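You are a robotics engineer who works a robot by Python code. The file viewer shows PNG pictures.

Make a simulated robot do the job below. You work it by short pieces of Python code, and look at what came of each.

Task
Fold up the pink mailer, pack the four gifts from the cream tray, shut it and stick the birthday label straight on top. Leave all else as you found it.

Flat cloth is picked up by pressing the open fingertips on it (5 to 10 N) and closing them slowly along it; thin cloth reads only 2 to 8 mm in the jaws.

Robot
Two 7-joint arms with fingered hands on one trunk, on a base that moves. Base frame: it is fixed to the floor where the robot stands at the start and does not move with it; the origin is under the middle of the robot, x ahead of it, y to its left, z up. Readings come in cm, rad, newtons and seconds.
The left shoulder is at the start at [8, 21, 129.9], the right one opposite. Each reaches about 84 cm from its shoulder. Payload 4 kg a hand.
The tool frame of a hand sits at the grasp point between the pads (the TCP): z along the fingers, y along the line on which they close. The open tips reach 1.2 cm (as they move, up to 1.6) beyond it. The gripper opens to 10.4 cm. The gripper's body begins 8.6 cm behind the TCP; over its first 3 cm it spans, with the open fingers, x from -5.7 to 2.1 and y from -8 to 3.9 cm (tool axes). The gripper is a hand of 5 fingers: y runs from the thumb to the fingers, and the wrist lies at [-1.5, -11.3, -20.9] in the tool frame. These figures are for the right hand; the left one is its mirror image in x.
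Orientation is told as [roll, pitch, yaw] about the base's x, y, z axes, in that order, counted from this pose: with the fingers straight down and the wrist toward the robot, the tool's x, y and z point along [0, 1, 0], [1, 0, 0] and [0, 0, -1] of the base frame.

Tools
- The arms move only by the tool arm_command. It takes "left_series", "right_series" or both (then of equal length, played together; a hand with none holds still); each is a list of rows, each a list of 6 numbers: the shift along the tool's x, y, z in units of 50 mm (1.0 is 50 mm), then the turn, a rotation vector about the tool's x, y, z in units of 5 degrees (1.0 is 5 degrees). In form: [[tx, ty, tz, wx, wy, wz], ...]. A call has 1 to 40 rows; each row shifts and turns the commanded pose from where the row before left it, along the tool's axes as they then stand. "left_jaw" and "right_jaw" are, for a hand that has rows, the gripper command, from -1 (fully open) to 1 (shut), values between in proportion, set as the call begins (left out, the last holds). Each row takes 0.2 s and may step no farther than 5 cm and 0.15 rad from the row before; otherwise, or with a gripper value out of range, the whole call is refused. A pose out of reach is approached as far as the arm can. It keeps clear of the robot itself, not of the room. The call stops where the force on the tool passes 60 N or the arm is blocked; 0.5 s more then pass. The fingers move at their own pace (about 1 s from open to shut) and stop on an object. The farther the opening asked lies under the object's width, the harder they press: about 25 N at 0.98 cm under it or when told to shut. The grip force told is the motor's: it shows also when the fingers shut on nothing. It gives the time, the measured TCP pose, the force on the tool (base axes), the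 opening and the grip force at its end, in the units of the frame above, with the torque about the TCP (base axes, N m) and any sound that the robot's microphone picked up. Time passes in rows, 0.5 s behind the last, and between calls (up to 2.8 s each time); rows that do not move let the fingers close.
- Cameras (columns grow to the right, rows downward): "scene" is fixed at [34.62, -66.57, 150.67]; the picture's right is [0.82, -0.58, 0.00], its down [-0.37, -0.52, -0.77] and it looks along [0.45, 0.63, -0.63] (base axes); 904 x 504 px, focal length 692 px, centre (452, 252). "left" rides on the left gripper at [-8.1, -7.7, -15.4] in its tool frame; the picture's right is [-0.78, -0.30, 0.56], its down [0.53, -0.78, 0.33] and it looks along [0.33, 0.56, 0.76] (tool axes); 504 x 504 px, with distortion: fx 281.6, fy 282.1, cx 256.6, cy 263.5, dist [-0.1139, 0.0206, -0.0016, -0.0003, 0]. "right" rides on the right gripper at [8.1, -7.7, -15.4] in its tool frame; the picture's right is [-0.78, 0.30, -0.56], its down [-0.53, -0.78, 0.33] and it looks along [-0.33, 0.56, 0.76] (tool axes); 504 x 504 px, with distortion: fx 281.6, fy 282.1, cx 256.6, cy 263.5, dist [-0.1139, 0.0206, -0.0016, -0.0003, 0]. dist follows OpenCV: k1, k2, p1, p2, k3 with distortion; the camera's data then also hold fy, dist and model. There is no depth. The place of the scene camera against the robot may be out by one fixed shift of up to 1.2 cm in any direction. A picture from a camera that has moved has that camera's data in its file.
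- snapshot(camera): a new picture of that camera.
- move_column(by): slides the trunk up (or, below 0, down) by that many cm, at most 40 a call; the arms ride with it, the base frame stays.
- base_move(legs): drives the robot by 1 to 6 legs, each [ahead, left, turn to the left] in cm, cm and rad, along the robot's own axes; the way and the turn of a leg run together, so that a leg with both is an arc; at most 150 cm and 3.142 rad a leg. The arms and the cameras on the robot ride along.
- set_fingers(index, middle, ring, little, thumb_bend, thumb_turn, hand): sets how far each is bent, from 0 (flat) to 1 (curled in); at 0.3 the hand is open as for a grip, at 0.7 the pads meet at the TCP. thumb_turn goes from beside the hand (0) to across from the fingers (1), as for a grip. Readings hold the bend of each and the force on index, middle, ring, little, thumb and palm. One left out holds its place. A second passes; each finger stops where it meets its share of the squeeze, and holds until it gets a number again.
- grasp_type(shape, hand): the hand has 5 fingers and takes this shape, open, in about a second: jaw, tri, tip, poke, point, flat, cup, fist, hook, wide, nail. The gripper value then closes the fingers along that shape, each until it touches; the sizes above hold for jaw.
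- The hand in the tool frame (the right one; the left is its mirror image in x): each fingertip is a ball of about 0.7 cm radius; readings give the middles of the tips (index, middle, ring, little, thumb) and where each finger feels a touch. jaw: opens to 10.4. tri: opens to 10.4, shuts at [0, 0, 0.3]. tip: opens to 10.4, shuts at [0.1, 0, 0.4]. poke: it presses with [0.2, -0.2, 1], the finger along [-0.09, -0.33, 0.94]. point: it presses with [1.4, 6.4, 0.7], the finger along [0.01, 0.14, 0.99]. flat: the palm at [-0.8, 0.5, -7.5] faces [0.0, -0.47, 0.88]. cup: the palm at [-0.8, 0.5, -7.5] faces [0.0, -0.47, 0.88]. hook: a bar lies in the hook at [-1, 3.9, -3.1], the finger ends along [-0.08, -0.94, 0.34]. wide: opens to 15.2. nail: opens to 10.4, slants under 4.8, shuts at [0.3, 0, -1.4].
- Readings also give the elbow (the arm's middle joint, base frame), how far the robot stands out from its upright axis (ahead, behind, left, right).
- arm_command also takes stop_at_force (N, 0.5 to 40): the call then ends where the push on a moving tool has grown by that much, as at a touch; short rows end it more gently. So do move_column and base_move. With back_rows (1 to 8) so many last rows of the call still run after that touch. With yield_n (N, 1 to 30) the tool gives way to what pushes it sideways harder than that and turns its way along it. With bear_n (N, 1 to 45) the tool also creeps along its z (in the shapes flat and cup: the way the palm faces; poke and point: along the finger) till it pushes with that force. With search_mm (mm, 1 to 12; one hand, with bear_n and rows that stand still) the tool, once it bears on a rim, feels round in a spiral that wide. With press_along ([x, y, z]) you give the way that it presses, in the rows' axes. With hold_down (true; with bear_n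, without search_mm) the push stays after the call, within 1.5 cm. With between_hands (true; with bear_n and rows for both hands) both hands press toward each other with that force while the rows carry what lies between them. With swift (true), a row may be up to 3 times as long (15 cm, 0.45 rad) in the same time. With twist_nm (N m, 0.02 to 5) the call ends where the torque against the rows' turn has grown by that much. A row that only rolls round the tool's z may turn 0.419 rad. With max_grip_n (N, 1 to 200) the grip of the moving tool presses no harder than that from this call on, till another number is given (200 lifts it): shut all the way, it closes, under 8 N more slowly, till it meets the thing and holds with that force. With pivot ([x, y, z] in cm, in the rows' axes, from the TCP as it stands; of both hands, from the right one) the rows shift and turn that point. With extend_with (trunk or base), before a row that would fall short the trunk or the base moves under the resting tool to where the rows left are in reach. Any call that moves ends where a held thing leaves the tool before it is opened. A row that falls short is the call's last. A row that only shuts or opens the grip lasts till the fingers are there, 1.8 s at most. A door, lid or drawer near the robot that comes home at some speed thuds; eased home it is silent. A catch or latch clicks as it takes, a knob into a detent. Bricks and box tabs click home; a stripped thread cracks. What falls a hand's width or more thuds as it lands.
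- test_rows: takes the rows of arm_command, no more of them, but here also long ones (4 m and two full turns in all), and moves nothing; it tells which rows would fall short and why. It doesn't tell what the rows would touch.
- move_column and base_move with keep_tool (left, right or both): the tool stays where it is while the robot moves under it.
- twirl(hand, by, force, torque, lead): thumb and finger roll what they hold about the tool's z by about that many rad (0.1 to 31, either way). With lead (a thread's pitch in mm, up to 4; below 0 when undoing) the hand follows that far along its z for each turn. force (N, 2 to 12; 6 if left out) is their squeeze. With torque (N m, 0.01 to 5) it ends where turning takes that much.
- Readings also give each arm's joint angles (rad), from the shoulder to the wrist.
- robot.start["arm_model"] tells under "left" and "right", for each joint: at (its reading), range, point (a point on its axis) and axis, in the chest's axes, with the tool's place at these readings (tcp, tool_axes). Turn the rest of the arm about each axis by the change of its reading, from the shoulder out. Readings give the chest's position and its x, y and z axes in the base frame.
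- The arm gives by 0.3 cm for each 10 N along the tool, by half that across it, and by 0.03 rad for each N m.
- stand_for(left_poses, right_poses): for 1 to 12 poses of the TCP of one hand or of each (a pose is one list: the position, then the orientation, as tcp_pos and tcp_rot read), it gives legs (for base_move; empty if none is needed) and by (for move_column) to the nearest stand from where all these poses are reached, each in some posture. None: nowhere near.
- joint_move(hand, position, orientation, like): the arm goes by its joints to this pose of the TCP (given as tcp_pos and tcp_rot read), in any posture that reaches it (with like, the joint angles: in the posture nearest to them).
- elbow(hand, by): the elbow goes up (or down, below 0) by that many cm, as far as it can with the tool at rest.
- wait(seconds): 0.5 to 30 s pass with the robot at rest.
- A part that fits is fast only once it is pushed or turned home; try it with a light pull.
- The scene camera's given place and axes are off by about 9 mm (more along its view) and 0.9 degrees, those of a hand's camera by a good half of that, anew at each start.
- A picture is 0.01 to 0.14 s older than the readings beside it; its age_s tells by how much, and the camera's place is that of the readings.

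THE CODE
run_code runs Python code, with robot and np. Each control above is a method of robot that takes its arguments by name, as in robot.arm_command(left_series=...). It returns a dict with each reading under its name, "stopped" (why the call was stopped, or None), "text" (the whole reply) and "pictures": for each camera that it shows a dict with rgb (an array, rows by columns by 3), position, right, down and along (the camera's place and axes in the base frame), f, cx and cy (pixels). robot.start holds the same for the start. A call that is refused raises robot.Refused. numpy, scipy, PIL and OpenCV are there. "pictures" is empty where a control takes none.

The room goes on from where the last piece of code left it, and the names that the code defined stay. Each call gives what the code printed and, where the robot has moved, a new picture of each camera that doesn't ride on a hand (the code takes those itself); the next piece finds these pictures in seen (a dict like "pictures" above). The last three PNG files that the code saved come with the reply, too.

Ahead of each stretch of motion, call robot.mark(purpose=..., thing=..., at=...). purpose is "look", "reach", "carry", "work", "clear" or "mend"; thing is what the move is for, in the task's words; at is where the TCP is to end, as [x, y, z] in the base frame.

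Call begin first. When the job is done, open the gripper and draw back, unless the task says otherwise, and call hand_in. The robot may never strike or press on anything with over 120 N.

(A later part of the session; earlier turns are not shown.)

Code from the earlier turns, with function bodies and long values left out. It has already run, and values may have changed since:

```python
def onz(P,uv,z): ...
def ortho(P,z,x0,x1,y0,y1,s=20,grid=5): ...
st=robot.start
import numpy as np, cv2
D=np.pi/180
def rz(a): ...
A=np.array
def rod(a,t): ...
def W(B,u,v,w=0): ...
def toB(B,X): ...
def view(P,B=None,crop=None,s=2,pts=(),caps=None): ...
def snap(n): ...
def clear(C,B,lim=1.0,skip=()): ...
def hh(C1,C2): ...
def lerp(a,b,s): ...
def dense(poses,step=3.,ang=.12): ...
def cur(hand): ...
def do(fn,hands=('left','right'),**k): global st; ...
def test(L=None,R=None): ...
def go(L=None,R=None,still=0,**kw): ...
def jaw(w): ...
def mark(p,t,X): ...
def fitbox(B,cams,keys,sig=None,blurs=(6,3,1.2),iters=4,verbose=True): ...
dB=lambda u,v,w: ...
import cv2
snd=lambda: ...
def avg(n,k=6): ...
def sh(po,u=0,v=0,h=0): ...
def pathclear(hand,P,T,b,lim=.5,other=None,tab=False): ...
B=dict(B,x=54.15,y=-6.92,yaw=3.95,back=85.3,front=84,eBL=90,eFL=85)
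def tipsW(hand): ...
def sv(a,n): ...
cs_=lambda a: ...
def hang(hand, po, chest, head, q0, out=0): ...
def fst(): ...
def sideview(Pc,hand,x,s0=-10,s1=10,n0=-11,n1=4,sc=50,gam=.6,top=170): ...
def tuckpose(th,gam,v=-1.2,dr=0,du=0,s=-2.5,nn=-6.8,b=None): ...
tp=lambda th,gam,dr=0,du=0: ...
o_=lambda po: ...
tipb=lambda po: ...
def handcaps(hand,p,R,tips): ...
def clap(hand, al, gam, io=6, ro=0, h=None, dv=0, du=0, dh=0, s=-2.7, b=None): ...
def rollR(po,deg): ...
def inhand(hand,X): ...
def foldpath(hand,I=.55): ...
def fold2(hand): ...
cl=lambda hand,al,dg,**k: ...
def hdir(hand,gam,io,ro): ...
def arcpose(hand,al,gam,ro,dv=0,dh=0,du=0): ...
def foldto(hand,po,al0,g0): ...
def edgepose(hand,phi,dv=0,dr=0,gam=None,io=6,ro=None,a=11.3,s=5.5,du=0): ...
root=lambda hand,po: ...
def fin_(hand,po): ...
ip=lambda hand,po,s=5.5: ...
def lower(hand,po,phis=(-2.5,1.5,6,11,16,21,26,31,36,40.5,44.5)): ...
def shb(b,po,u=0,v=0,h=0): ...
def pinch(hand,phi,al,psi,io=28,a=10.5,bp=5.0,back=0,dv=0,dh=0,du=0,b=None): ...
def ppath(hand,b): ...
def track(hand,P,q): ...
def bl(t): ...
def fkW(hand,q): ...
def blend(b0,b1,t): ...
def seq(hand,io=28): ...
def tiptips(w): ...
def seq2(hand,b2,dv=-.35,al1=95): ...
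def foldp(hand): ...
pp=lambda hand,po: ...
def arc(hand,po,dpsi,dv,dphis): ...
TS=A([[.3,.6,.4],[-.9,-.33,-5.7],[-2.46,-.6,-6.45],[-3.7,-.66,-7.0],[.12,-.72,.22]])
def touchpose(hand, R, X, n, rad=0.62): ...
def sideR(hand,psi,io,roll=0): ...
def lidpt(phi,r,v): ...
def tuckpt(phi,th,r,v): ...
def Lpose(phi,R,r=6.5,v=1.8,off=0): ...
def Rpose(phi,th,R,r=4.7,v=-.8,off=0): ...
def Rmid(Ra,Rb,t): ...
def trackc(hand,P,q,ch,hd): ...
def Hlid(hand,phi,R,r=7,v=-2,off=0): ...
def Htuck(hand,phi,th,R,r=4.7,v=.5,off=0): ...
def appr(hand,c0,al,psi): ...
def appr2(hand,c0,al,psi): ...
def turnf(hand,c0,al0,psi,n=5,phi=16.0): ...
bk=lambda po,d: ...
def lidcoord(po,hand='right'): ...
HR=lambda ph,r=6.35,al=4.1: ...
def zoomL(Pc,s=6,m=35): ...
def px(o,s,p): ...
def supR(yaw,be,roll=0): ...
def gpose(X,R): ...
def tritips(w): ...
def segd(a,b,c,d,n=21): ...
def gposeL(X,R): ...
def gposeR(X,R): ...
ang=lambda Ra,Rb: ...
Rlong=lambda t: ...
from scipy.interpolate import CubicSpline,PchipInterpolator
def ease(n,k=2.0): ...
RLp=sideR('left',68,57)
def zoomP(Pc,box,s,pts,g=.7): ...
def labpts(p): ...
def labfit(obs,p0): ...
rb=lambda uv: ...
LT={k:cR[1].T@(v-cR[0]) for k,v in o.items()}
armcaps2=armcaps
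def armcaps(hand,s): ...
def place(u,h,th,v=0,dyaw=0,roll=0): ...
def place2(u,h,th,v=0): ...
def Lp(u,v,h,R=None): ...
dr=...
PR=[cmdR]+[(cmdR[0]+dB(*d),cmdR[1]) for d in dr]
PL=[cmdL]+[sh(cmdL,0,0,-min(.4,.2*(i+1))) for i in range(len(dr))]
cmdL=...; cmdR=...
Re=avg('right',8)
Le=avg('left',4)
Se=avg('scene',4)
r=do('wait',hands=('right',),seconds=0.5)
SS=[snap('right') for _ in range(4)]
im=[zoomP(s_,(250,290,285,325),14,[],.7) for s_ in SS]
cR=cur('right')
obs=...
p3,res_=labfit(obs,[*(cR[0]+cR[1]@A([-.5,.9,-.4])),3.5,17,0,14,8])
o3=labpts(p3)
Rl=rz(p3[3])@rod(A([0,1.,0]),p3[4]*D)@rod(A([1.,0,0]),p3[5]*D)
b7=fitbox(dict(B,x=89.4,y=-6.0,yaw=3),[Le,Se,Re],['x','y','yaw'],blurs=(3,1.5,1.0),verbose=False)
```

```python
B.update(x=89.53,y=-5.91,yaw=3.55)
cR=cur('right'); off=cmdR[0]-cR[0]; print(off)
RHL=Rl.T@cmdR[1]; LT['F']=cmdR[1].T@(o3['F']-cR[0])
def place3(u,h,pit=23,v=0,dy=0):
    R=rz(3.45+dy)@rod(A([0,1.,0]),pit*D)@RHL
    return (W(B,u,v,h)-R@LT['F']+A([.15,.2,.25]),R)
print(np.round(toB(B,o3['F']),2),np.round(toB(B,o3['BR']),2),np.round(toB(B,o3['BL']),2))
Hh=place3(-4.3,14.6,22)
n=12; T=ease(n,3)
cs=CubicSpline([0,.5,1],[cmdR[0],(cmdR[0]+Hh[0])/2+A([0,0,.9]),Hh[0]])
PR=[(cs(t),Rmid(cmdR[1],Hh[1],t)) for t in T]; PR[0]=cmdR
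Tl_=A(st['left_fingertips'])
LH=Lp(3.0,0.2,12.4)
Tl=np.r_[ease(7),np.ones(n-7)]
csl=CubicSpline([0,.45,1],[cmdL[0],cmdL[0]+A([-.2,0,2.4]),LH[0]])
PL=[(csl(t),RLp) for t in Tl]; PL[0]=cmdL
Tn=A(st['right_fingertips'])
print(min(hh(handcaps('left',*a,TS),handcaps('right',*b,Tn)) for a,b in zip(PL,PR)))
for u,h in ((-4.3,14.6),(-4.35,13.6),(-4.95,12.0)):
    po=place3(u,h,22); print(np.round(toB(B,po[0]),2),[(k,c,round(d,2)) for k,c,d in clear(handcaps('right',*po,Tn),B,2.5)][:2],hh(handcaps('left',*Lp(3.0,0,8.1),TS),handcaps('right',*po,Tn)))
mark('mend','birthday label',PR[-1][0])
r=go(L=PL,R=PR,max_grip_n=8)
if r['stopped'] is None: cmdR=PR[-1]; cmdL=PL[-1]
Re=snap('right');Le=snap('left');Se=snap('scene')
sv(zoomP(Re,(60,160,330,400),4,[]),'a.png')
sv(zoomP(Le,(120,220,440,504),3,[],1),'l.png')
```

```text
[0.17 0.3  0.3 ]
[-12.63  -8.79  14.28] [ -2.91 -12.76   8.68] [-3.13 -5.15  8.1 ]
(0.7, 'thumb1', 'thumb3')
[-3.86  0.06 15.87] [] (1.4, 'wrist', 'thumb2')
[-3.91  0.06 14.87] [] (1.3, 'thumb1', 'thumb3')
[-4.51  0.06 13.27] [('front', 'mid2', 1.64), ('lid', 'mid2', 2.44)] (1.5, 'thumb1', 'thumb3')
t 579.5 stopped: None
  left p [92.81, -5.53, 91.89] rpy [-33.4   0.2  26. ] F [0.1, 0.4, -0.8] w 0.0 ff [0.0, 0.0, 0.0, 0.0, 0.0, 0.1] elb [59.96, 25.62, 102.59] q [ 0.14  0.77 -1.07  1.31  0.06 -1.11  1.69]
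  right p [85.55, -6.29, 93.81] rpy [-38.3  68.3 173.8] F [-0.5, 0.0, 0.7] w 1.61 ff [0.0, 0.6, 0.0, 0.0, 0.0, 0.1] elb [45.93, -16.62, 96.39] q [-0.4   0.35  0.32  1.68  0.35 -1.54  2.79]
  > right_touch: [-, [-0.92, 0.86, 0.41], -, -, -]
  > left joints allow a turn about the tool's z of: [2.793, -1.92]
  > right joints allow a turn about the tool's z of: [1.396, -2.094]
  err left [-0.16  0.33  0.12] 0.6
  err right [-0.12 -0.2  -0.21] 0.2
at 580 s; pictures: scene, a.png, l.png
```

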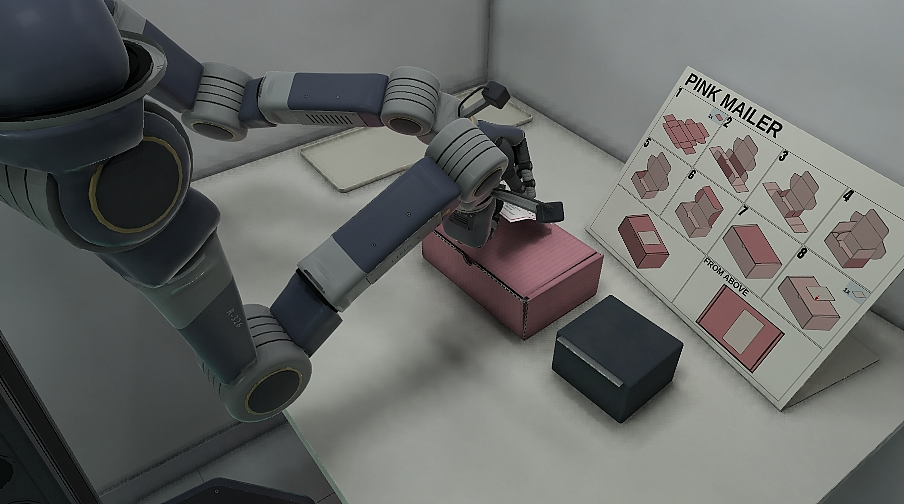

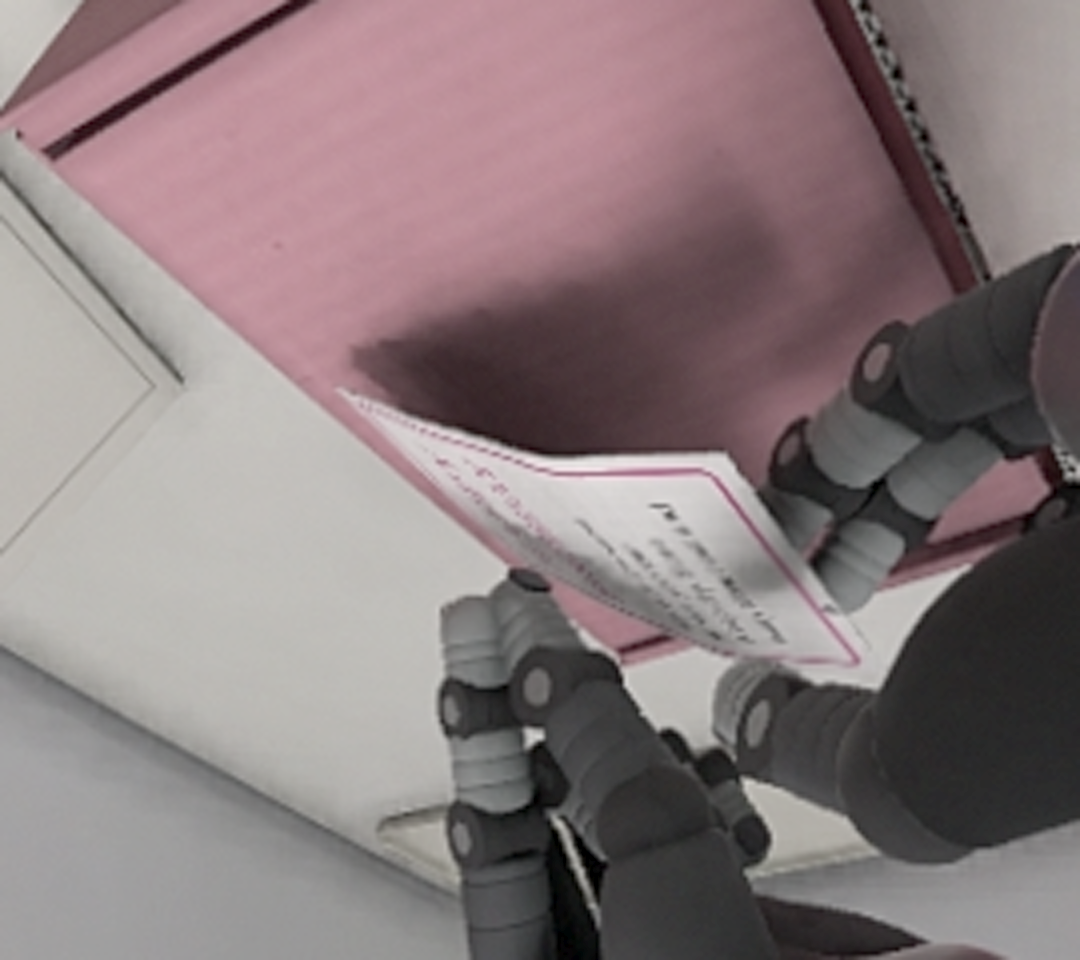

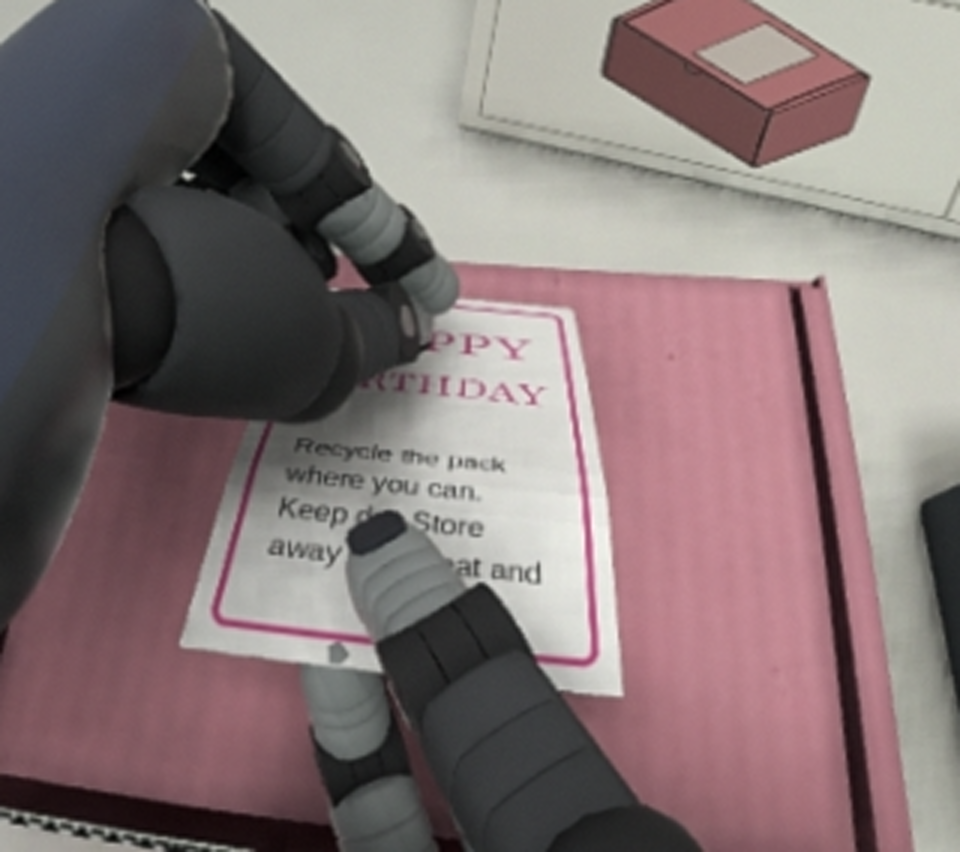

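```python
obs=[(Re,k,rb(px((60,160),4,p_)),w) for k,p_,w in (('FR',(724,452),1),('BR',(333,386),1),('FL',(880,670),.5),('KR',(545,455),.3))]+[(Le,k,px((120,220),3,p_),w) for k,p_,w in (('FL',(179,646),1),('FR',(623,695),1),('BR',(574,308),1),('KR',(608,480),.3))]
p4,res_=labfit(obs,[*W(B,-4.3,0,14.6),3.5,22,0,10,5]); print(np.round(p4,2),res_)
o4=labpts(p4); print({k:np.round(toB(B,v),2) for k,v in o4.items()})
z_=o4['F'][2]
a_=onz(Le,px((120,220),3,(179,646)),z_); b_=onz(Le,px((120,220),3,(623,695)),z_); print(np.round(toB(B,a_),2),np.round(toB(B,b_),2),np.degrees(np.arctan2(b_[0]-a_[0],a_[1]-b_[1])))
a_=onz(Le,px((120,220),3,(460,264)),85.95); b_=onz(Le,px((120,220),3,(788,282)),85.95); print(np.round(toB(B,a_),2),np.round(toB(B,b_),2),np.degrees(np.arctan2(b_[0]-a_[0],a_[1]-b_[1])))
a_=onz(Le,px((120,220),3,(790,286)),85.95); b_=onz(Le,px((120,220),3,(856,845)),85.4); print(np.round(toB(B,a_),2),np.round(toB(B,b_),2),np.degrees(np.arctan2(a_[1]-b_[1],a_[0]-b_[0])))
```

```text
[85.34 -6.26 92.82  3.2  19.    1.09 16.18  3.14] [ 0.5  0.   1.1  0.6  2.8  0.3 -0.1  0.5  1.4 -0.7 -0.4 -0.7  0.8 -0.2  0.   1.6 -0.2]
{'FL': array([-4.16,  3.72, 14.74]), 'FR': array([-4.25, -3.91, 14.6 ]), 'F': array([-4.21, -0.09, 14.67]), 'KL': array([-0.59,  3.7 , 13.51]), 'KR': array([-0.68, -3.93, 13.37]), 'K': array([-0.64, -0.11, 13.44]), 'ML': array([ 2.5 ,  3.7 , 11.33]), 'MR': array([ 2.4 , -3.93, 11.19]), 'M': array([ 2.45, -0.11, 11.26]), 'BL': array([5.46, 3.71, 8.99]), 'BR': array([ 5.37, -3.92,  8.85]), 'B': array([ 5.41, -0.11,  8.92])}
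[-4.2   3.81 14.67] [-4.28 -3.92 14.67] 2.951478063444568
[ 7.03 -0.54  7.8 ] [  7.02 -10.53   7.8 ] 3.5091347924158303
[  6.89 -10.57   7.8 ] [ -7.19 -10.63   7.25] 3.7959059098779138
at 580 s; pictures: none, as the robot has not moved
```

```python
cR=cur('right'); off=cmdR[0]-cR[0]
Rl4=rz(3.1)@rod(A([0,1.,0]),p4[4]*D)@rod(A([1.,0,0]),p4[5]*D)
RHL=Rl4.T@cmdR[1]; KT=cmdR[1].T@(o4['K']-cR[0])
def placeK(u,h,pit,v=0):
    R=rz(3.55)@rod(A([0,1.,0]),pit*D)@RHL
    return (W(B,u,v,h)-R@KT+off,R)
Tn=A(st['right_fingertips']); q=A(st['right_joint angles'])
for pit,u,h in ((19,-.7,12.3),(27,-1.9,9.3),(35,-2.15,8.5),(42,-2.25,7.9),(47,-2.25,7.65),(52,-2.25,7.6)):
    po=placeK(u,h,pit); q,e,AR=armcaps2('right',po,q); pm=(po[0]-off,po[1]); CR=handcaps('right',*pm,Tn)
    print(pit,np.round(toB(B,po[0]),1),np.round(q,2),round(e,2),np.round(AR[1][1]),[(k,c,round(d,2)) for k,c,d in clear(CR,B,2.0)][:2])
    for uu in (3.0,):
        for psi,io,ro in ((68,57,0),(85,50,0),(100,50,0),(90,55,-30),(110,55,-20)):
            lp=Lp(uu,0.5,8.1,sideR('left',psi,io,ro)); ql,el,AL=armcaps2('left',lp,A(st['left_joint angles']))
            print('     ',psi,io,ro,hh(handcaps('left',*lp,TS)+AL,CR+AR),np.round(ql,2) if pit==52 else '',np.round(AL[1][1]) if pit==52 else '',round(el,2))
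```

```text
19 [-3.9  0.2 14.7] [-0.34  0.31  0.3   1.69  0.36 -1.52  2.77] 0.0 [ 46. -17.  96.] []
      68 57 0 (1.6, 'thumb1', 'thumb3')   0.01
      85 50 0 (2.8, 'thumb1', 'mid3')   0.0
      100 50 0 (3.7, 'thumb1', 'mid3')   0.0
      90 55 -30 (2.8, 'thumb1', 'thumb3')   0.0
      110 55 -20 (3.4, 'thumb1', 'thumb3')   0.0
27 [-4.8  0.2 12.2] [-0.36  0.35  0.34  1.61  0.33 -1.61  2.8 ] 0.0 [ 47. -16.  96.] [('front', 'mid2', 0.91), ('lid', 'idx2', 1.44)]
      68 57 0 (1.7, 'thumb1', 'thumb3')   0.01
      85 50 0 (2.5, 'thumb1', 'thumb3')   0.0
      100 50 0 (3.5, 'thumb1', 'thumb3')   0.0
      90 55 -30 (3.1, 'thumb1', 'thumb3')   0.0
      110 55 -20 (3.6, 'thumb1', 'thumb3')   0.0
35 [-4.6  0.2 11.8] [-0.36  0.46  0.37  1.51  0.29 -1.75  2.82] 0.01 [ 50. -15.  97.] [('front', 'idx2', 0.88), ('lid', 'idx2', 1.32)]
      68 57 0 (1.4, 'thumb1', 'thumb3')   0.01
      85 50 0 (2.3, 'thumb1', 'thumb3')   0.0
      100 50 0 (3.2, 'thumb1', 'thumb3')   0.0
      90 55 -30 (2.9, 'thumb1', 'thumb3')   0.0
      110 55 -20 (3.4, 'thumb1', 'thumb3')   0.0
42 [-4.3  0.2 11.5] [-0.35  0.56  0.39  1.4   0.25 -1.84  2.85] 0.01 [ 52. -14.  99.] [('front', 'idx2', 0.94), ('lid', 'idx2', 1.29)]
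      68 57 0 (0.9, 'cam', 'wrist')   0.01
      85 50 0 (2.0, 'thumb1', 'thumb3')   0.0
      100 50 0 (3.0, 'thumb2', 'thumb3')   0.0
      90 55 -30 (2.6, 'thumb1', 'thumb3')   0.0
      110 55 -20 (3.1, 'thumb2', 'thumb3')   0.0
47 [-4.   0.2 11.4] [-0.34  0.63  0.4   1.3   0.21 -1.9   2.86] 0.0 [ 54. -13. 100.] [('front', 'idx2', 1.17), ('lid', 'idx2', 1.43)]
      68 57 0 (-0.1, 'cam', 'wrist')   0.01
      85 50 0 (1.8, 'thumb1', 'thumb3')   0.0
      100 50 0 (2.6, 'thumb2', 'thumb3')   0.0
      90 55 -30 (2.1, 'thumb1', 'thumb2')   0.0
      110 55 -20 (2.7, 'thumb2', 'thumb3')   0.0
52 [-3.7  0.2 11.5] [-0.33  0.71  0.41  1.2   0.18 -1.96  2.88] 0.0 [ 56. -13. 101.] [('front', 'idx2', 1.58), ('lid', 'idx2', 1.76)]
      68 57 0 (-0.9, 'cam', 'wrist') [ 0.04  0.76 -1.08  1.14  0.03 -0.96  1.74] [ 59.  25. 103.] 0.01
      85 50 0 (1.5, 'thumb1', 'thumb3') [ 0.23  0.77 -1.19  1.13  0.42 -0.62  1.32] [ 59.  29. 103.] 0.0
      100 50 0 (2.3, 'thumb2', 'thumb3') [ 0.27  0.91 -1.33  1.    1.09 -0.5   0.71] [ 61.  31. 107.] 0.0
      90 55 -30 (1.7, 'thumb1', 'thumb2') [ 0.    0.87 -0.97  1.    0.4  -1.06  1.6 ] [ 61.  24. 105.] 0.0
      110 55 -20 (2.4, 'thumb2', 'thumb3') [ 0.12  0.94 -1.12  0.92  0.88 -0.81  0.91] [ 63.  27. 107.] 0.0
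at 580 s; pictures: none, as the robot has not moved
```

```python
FIN=placeK(-2.25,7.8,43); qf,e,AR=armcaps2('right',FIN,A([-0.35,0.56,0.39,1.4,0.25,-1.84,2.85])); CR=handcaps('right',FIN[0]-off,FIN[1],Tn)
Tw=tritips(5); CRw=handcaps('right',FIN[0]-off-FIN[1]@A([0,1.7,0]),FIN[1],Tw)
print([(k,c,round(d,2)) for k,c,d in clear(CR,B,2.0)][:3])
for psi,io,ro in ((90,50,0),(100,50,0),(110,50,0),(100,42,0),(100,50,-15),(110,45,-20),(120,50,-20),(100,50,-35),(90,45,-40)):
    Rq=sideR('left',psi,io,ro); lp=Lp(.7,1.2,8.0,Rq); Qs,E,e=track('left',dense([cmdL,lp]),A(st['left_joint angles'])); ql,el,AL=armcaps2('left',lp,Qs[-1]); CL=handcaps('left',*lp,TS)
    print(psi,io,ro,round(ang(RLp,Rq)),hh(CL+AL,CR+AR),hh(CL,CRw),np.round(ql,2),np.round(AL[1][1]),round(e,2),[(k,c,round(d,2)) for k,c,d in clear(CL,B,1.2) if 'thumb3' not in c and 'idx3' not in c][:2],np.round([(Rq@Tl_[i])[2] for i in (0,4)],2))
```

```text
[('front', 'idx2', 0.95), ('lid', 'idx2', 1.27), ('tuck', 'idx2', 1.42)]
90 50 0 23 (1.1, 'thumb2', 'thumb3') (1.9, 'thumb1', 'thumb3') [ 0.33  0.74 -1.25  1.21  0.53 -0.61  1.16] [ 57.  31. 103.] 0.01 [] [-0.12 -0.62]
100 50 0 33 (1.5, 'thumb2', 'thumb3') (2.2, 'thumb1', 'thumb3') [ 0.34  0.83 -1.31  1.12  0.95 -0.55  0.77] [ 59.  32. 105.] 0.02 [] [-0.12 -0.62]
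110 50 0 43 (1.8, 'thumb2', 'thumb3') (2.5, 'thumb1', 'thumb3') [ 0.3   0.88 -1.27  0.99  1.35 -0.6   0.3 ] [ 60.  31. 106.] 0.01 [] [-0.12 -0.62]
100 42 0 35 (1.7, 'thumb2', 'thumb3') (2.7, 'thumb2', 'thumb3') [ 0.39  0.83 -1.38  1.08  1.28 -0.42  0.56] [ 59.  33. 105.] 0.03 [('lid', 'lit1', 0.33)] [-0.07 -0.68]
100 50 -15 23 (1.3, 'thumb2', 'thumb3') (1.4, 'thumb1', 'thumb3') [ 0.25  0.79 -1.14  1.14  0.69 -0.77  1.11] [ 59.  29. 104.] 0.01 [] [-0.14 -0.56]
110 45 -20 31 (1.6, 'thumb2', 'thumb3') (1.9, 'thumb1', 'thumb3') [ 0.24  0.84 -1.1   1.01  1.03 -0.77  0.8 ] [ 60.  29. 104.] 0.01 [('lid', 'lit1', 0.45)] [-0.12 -0.56]
120 50 -20 38 (1.7, 'thumb2', 'thumb3') (1.7, 'thumb1', 'thumb3') [ 0.18  0.91 -1.1   0.92  1.16 -0.83  0.55] [ 62.  28. 106.] 0.01 [] [-0.14 -0.53]
100 50 -35 22 (1.3, 'thumb2', 'thumb3') (0.6, 'thumb1', 'thumb3') [ 0.1   0.82 -0.99  1.09  0.56 -1.03  1.43] [ 60.  26. 104.] 0.0 [] [-0.17 -0.44]
90 45 -40 29 (1.4, 'thumb2', 'thumb3') (0.6, 'thumb1', 'thumb3') [ 0.08  0.76 -0.91  1.13  0.44 -1.08  1.7 ] [ 59.  26. 103.] 0.0 [('lid', 'idx2', 0.28)] [-0.15 -0.41]
at 580 s; pictures: none, as the robot has not moved
```

```python
RLq=sideR('left',100,51,-8)
KK=[(19,-.68,13.1),(19,-.72,12.6),(20.5,-.9,12.0),(24,-1.3,11.2),(28,-1.65,10.35),(32,-1.92,9.55),(36,-2.1,8.85),(39.5,-2.2,8.25),(42,-2.25,7.85),(43,-2.25,7.65)]
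PR=[cmdR]+[placeK(u,h,pit) for pit,u,h in KK]
T=ease(len(KK),2.5)
LQ=Lp(1.0,1.0,9.6,RLq)
PL=[]
for t in T:
    a=lerp(cmdL,LQ,t); PL.append((a[0]+dB(1.0,.5,1.2)*np.sin(np.pi*t),a[1]))
PL[0]=cmdL
qa=A(st['left_joint angles']); qb=A(st['right_joint angles'])
for a,b in zip(PL,PR):
    qa,_,AL=armcaps2('left',a,qa); qb,_,AR=armcaps2('right',b,qb)
    print(hh(handcaps('left',*a,TS)+AL,handcaps('right',*b,Tn)+AR),np.round(toB(B,a[0]),1),end=' | ')
t=test(L=PL,R=PR)
```

```text
(0.7, 'thumb1', 'thumb3') [ 3.4 -0.2 13.6] | (0.9, 'thumb1', 'thumb3') [ 3.5 -0.1 13.6] | (1.3, 'thumb1', 'thumb3') [ 3.5  0.1 13.7] | (2.0, 'thumb1', 'thumb3') [ 3.6  0.3 13.8] | (2.7, 'thumb1', 'thumb3') [ 3.6  0.6 13.7] | (3.0, 'thumb2', 'thumb3') [ 3.4  0.7 13.4] | (2.8, 'thumb2', 'thumb3') [ 3.   0.7 13. ] | (2.3, 'thumb2', 'thumb3') [ 2.5  0.7 12.3] | (1.6, 'thumb2', 'thumb3') [ 1.9  0.6 11.6] | (1.1, 'thumb2', 'thumb3') [ 1.5  0.6 11. ] | (0.9, 'thumb2', 'thumb3') [ 1.3  0.5 10.8] | TEST: every row is in reach
left fingertips at the last pose, as now bent (base frame): [[90.7, -5.5, 89.1], [90.5, -1.4, 92.4], [90.2, 0.3, 91.9], [90.1, 1.6, 91.8], [90.2, -4.7, 88.6]]
right fingertips at the last pose, as now bent (base frame): [[84.7, -6.8, 87.6], [84.0, -5.3, 88.3], [81.5, -7.1, 94.0], [80.7, -6.5, 94.9], [86.5, -6.1, 90.2]]
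at 582 s; pictures: scene
```

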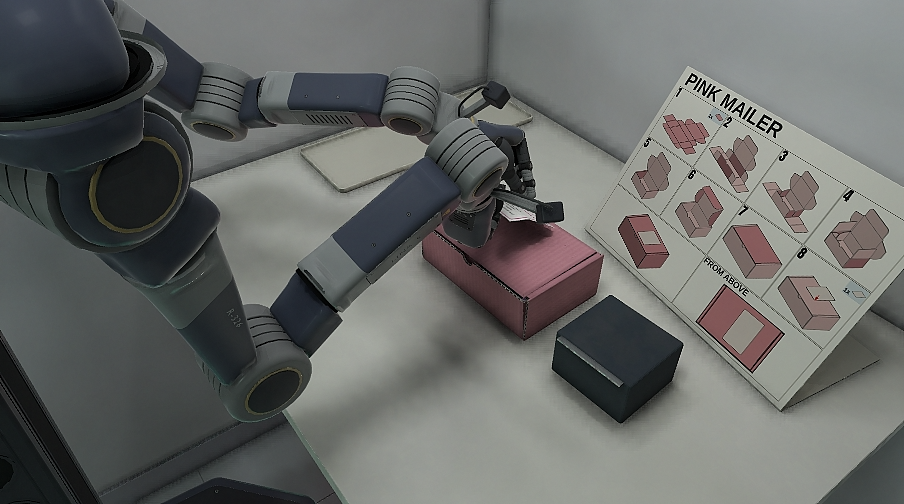

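```python
LQ=Lp(1.6,1.0,9.6,RLq); PL=[]
for t in T:
    a=lerp(cmdL,LQ,t); PL.append((a[0]+dB(.8,.4,1.0)*np.sin(np.pi*t),a[1]))
PL[0]=cmdL
mark('mend','birthday label',PR[-1][0])
r=go(L=PL,R=PR,max_grip_n=8)
if r['stopped'] is None: cmdR=PR[-1]; cmdL=PL[-1]
print(snd())
Re=avg('right',3);Le=avg('left',3)
sv(zoomP(Re,(60,130,330,400),4,[]),'a.png')
sv(view(Le,None,None,2),'l.png'); sv(ortho(Le,85.8,79,101,-20,8,36),'o.png')
```

```text
t 585.4 stopped: None
  left p [91.18, -5.14, 89.27] rpy [-39.2   4.8   0.3] F [0.0, -0.1, 0.0] w 0.0 ff [0.0, 0.0, 0.0, 0.0, 0.0, 0.0] elb [59.22, 29.86, 103.02] q [ 0.36  0.78 -1.15  1.23  0.71 -0.76  0.98]
  right p [85.14, -6.26, 89.1] rpy [ -31.6   44.6 -179.3] F [-0.3, -0.9, 0.3] w 1.64 ff [0.0, 0.6, 0.1, 0.0, 0.0, 0.0] elb [52.11, -15.27, 98.89] q [-0.35  0.58  0.31  1.35  0.27 -1.83  2.88]
  > right_touch: [-, [-0.87, 0.88, 0.2], -, -, -]
  > left joints allow a turn about the tool's z of: [0.349, -1.745]
  > right joints allow a turn about the tool's z of: [1.745, -2.618]
  err left [-0.21  0.12  0.28] 0.7
  err right [-0.11 -0.25 -0.31] 0.4
[]
None
at 586 s; pictures: scene, a.png, l.png, o.png
```

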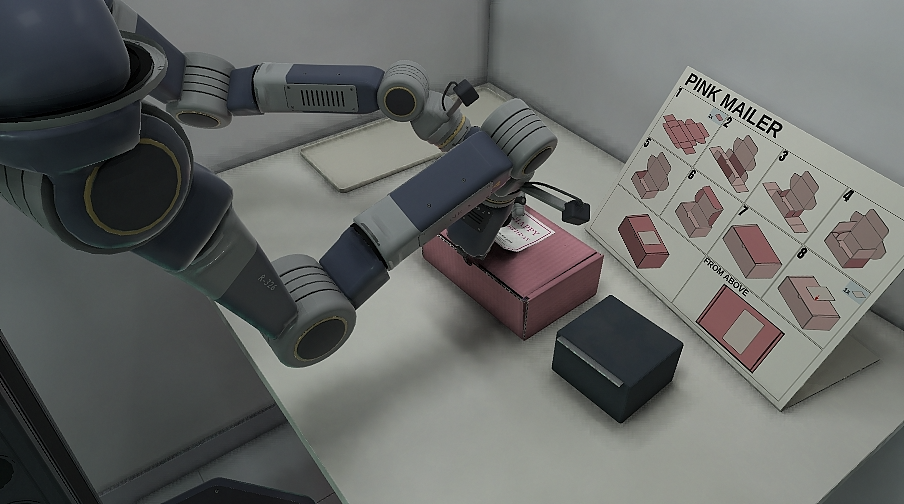

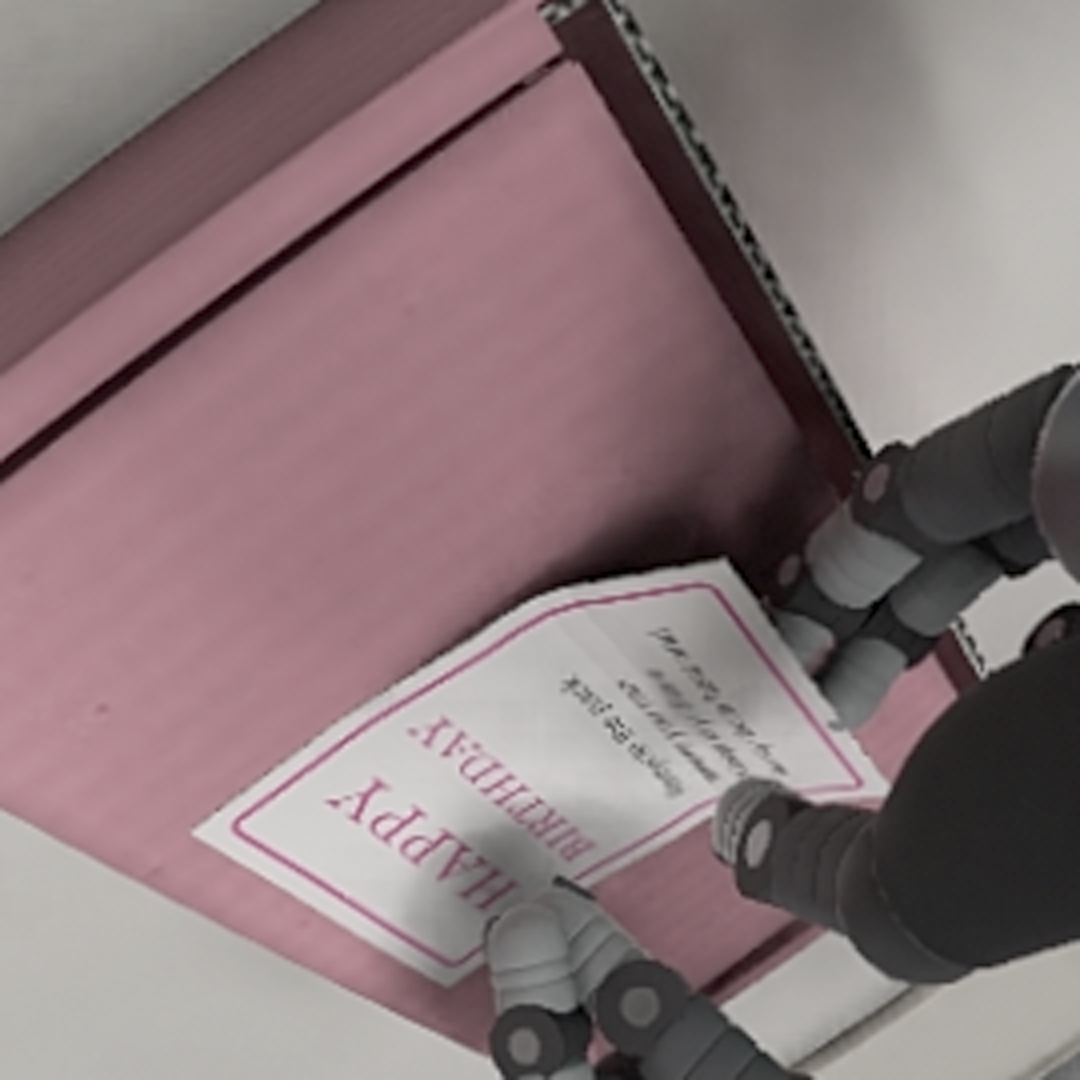

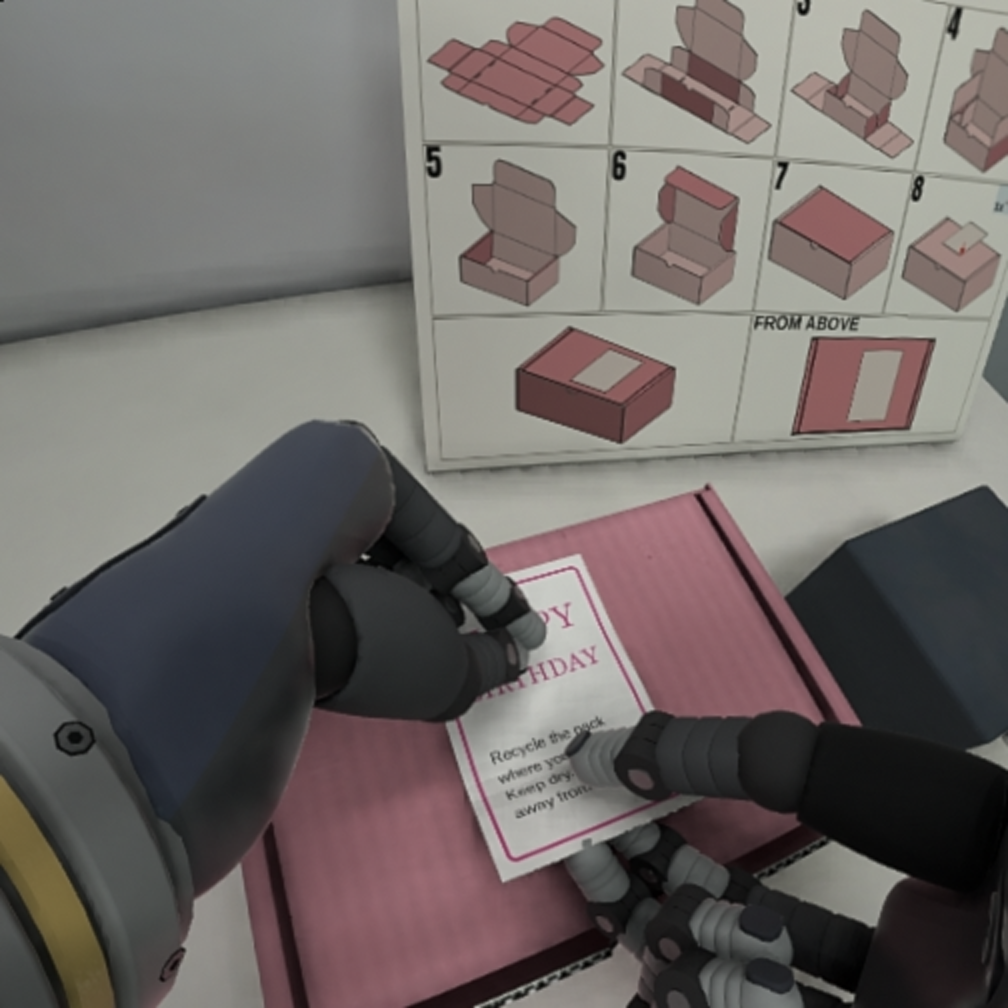

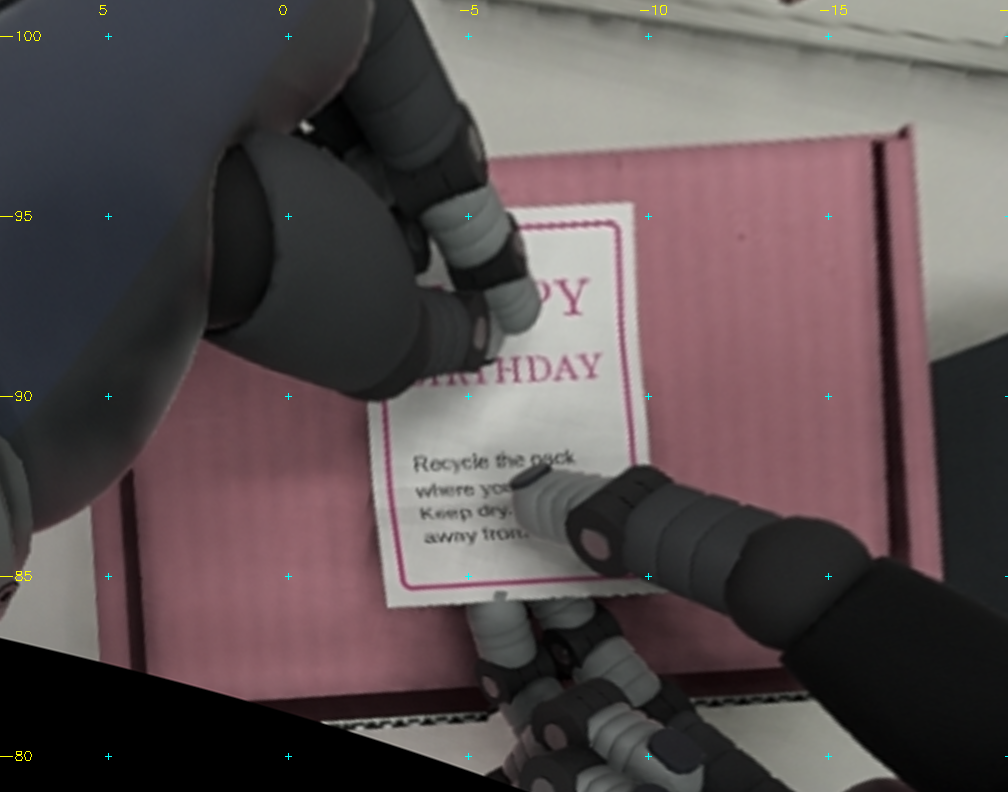

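```python
Le=avg('left',6)
sv(zoomP(Le,(380,145,490,230),9,[],.8),'a.png')
sv(zoomP(Le,(245,150,350,232),9,[],.8),'b.png')
Se=avg('scene',4); sv(zoomP(Se,(685,250,800,385),7,[],.8),'c.png')
```

```text
at 590 s; pictures: a.png, b.png, c.png
```

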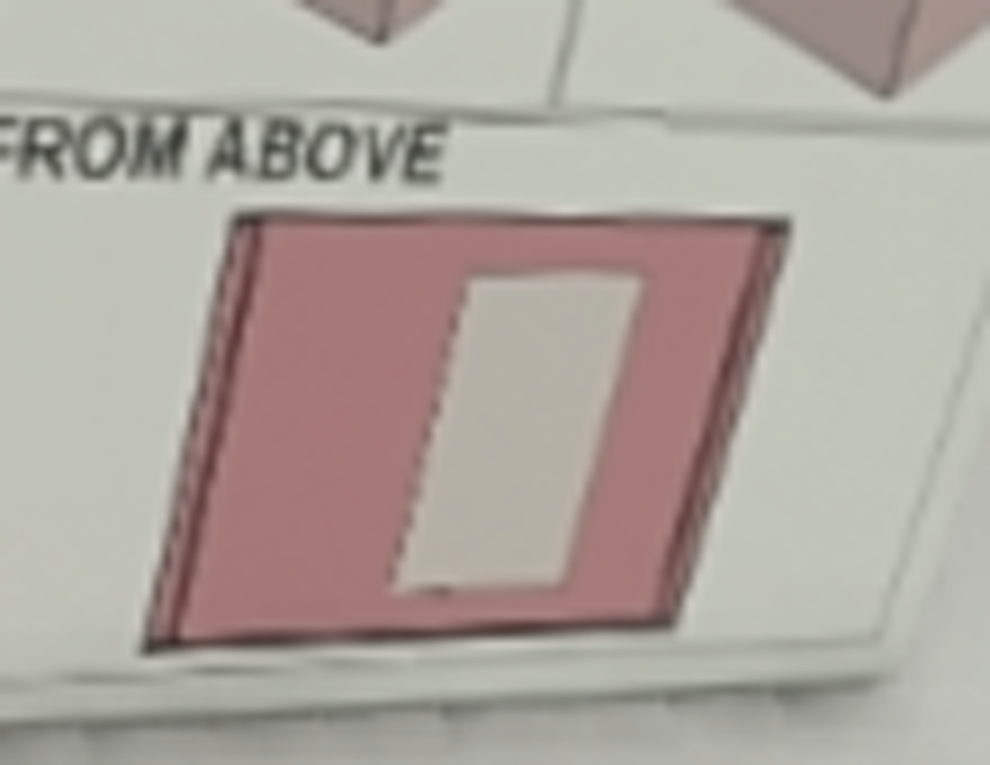

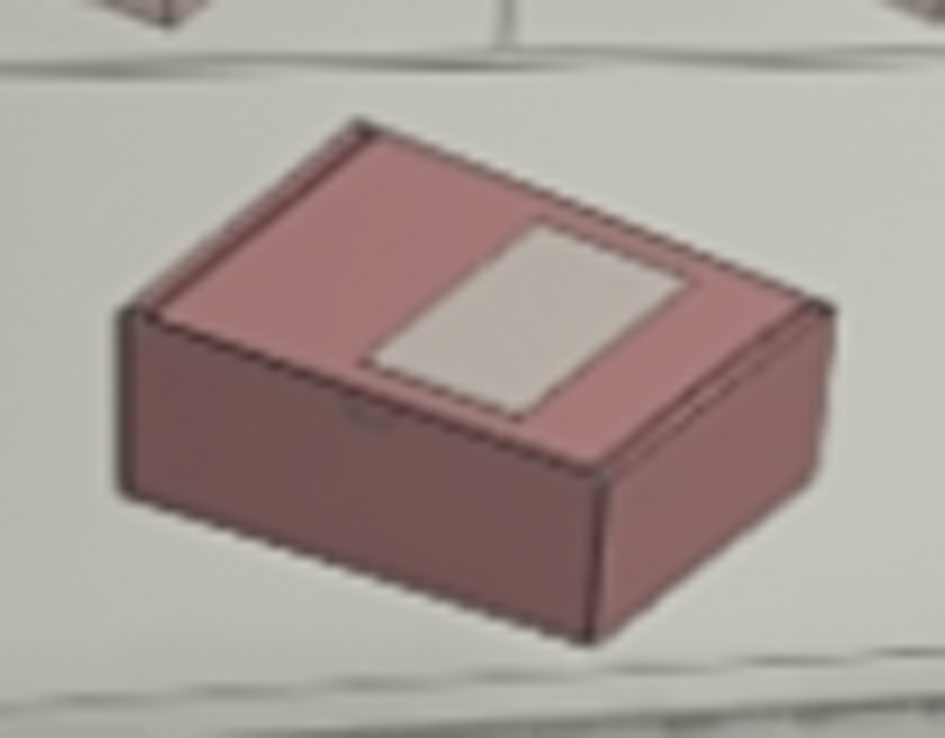

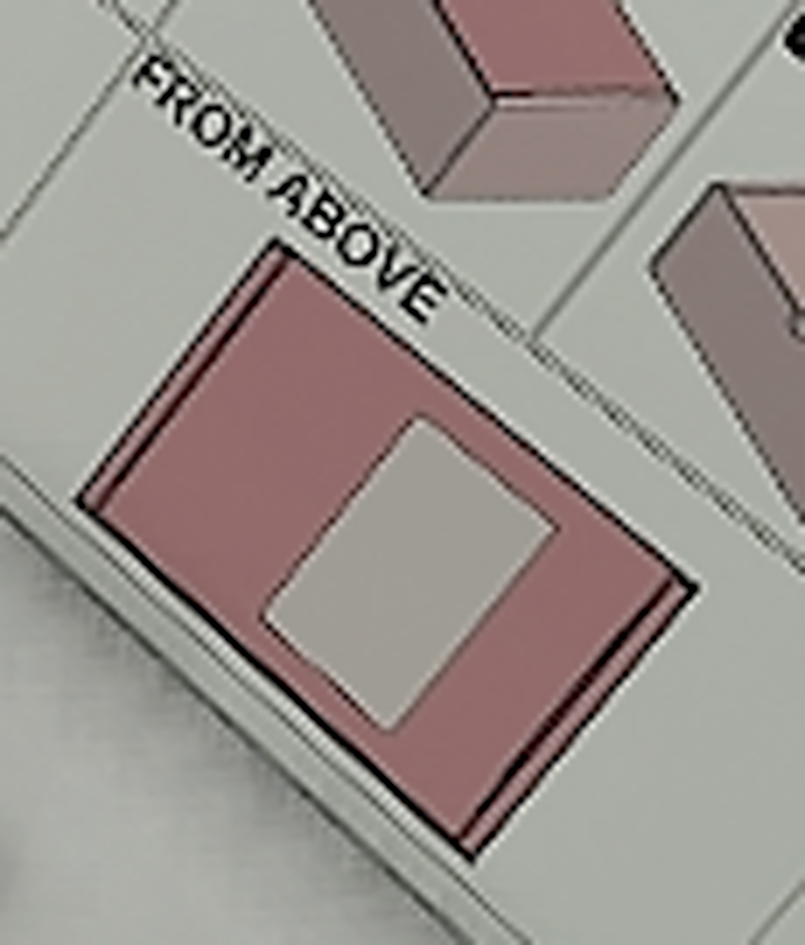

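```python
dst=np.float32([[6.9,10.4],[6.9,-10.4],[-7.6,-10.4],[-7.6,10.4]])
for lid_,lab_ in (([(292,255),(672,575),(457,835),(105,510)],[(420,413),(557,527),(388,735),(262,615)]),([(260,220),(760,225),(655,620),(180,640)],[(468,273),(645,272),(565,585),(392,595)]),([(378,135),(805,300),(590,465),(160,315)],[(540,218),(692,283),(520,420),(362,360)])):
    Hm=cv2.getPerspectiveTransform(np.float32(lid_),dst); X=cv2.perspectiveTransform(np.float32([lab_]),Hm)[0]; print(np.round(X,1).tolist(),np.round(X.mean(0),2))
Re=avg('right',4)
for n,uv,z_ in (('lidBR',(697,493),85.95),('lidBmid',(500,546),85.95),('labBR',(580,554),85.95),('labR',(652,712),85.65),('labL',(447,725),85.65)):
    print(n,np.round(toB(B,onz(Le,(uv[0]/2-.5,uv[1]/2-.5),z_)),2))
for n,uv,z_ in (('lidFR',(573,58),85.35),('lidR',(0,485),85.8),('labBR',(192,832),85.95),('labBL',(447,986),85.95),('labKR',(545,592),85.6)):
    print(n,np.round(toB(B,onz(Re,rb(px((60,130),4,uv)),z_)),2))
```

```text
[[5.199999809265137, 1.7999999523162842], [5.300000190734863, -5.599999904632568], [-6.400000095367432, -5.599999904632568], [-6.199999809265137, 1.7999999523162842]] [-0.51 -1.91]
[[5.199999809265137, 1.600000023841858], [5.300000190734863, -5.900000095367432], [-6.099999904632568, -5.800000190734863], [-6.199999809265137, 1.7999999523162842]] [-0.47 -2.08]
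[[5.800000190734863, 2.0], [5.400000095367432, -5.800000190734863], [-6.300000190734863, -5.900000095367432], [-6.099999904632568, 2.0]] [-0.31 -1.92]
lidBR [  6.86 -10.85   7.8 ]
lidBmid [ 6.97 -0.75  7.8 ]
labBR [ 5.52 -3.96  7.8 ]
labR [-1.71 -3.96  7.5 ]
labL [0.45 3.63 7.5 ]
lidFR [ -7.55 -10.56   7.2 ]
lidR [  2.27 -10.62   7.65]
labBR [ 5.29 -4.04  7.8 ]
labBL [5.51 3.35 7.8 ]
labKR [-2.17 -3.52  7.45]
at 593 s; pictures: none, as the robot has not moved
```

```python
KK=[(42,-2.25,7.95,-.08),(40.5,-2.25,8.3,-.35),(39.5,-2.27,8.55,-.8),(39.5,-2.3,8.55,-1.3),(40.5,-2.35,8.3,-1.75),(42,-2.38,7.9,-2.0),(43,-2.38,7.6,-2.05)]
PR=[cmdR]+[placeK(u,h,pit,v) for pit,u,h,v in KK]
PL=[cmdL]+[(cmdL[0]+dB(0,v*.9,0),cmdL[1]) for pit,u,h,v in KK]
mark('carry','birthday label',PR[-1][0])
r=go(L=PL,R=PR,max_grip_n=8,stop_at_force=5)
if r['stopped'] is None: cmdR=PR[-1]; cmdL=PL[-1]
print(snd())
Re=avg('right',3);Le=avg('left',3)
sv(zoomP(Re,(60,130,330,400),4,[]),'a.png')
sv(ortho(Le,85.8,79,101,-20,8,36),'o.png')
```

```text
t 594.6 stopped: None
  left p [91.26, -7.0, 89.33] rpy [-39.2   4.8   0.3] F [0.6, -1.0, -0.1] w 0.0 ff [0.0, 0.0, 0.0, 0.0, 0.0, 0.0] elb [60.23, 28.92, 103.53] q [ 0.31  0.8  -1.16  1.2   0.69 -0.75  1.04]
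  right p [85.22, -8.45, 89.23] rpy [ -32.2   44.8 -179.7] F [-0.2, 0.5, 0.1] w 1.6 ff [0.0, 0.4, 0.0, 0.0, 0.1, 0.0] elb [52.39, -15.7, 98.74] q [-0.31  0.58  0.32  1.35  0.28 -1.85  2.82]
  > right_touch: [-, [-0.93, 0.87, 0.5], -, -, -]
  > left joints allow a turn about the tool's z of: [0.349, -1.745]
  > right joints allow a turn about the tool's z of: [1.745, -2.443]
  err left [-0.24  0.1   0.34] 0.7
  err right [-0.02 -0.38 -0.13] 0.3
[]
None
at 596 s; pictures: scene, a.png, o.png
```

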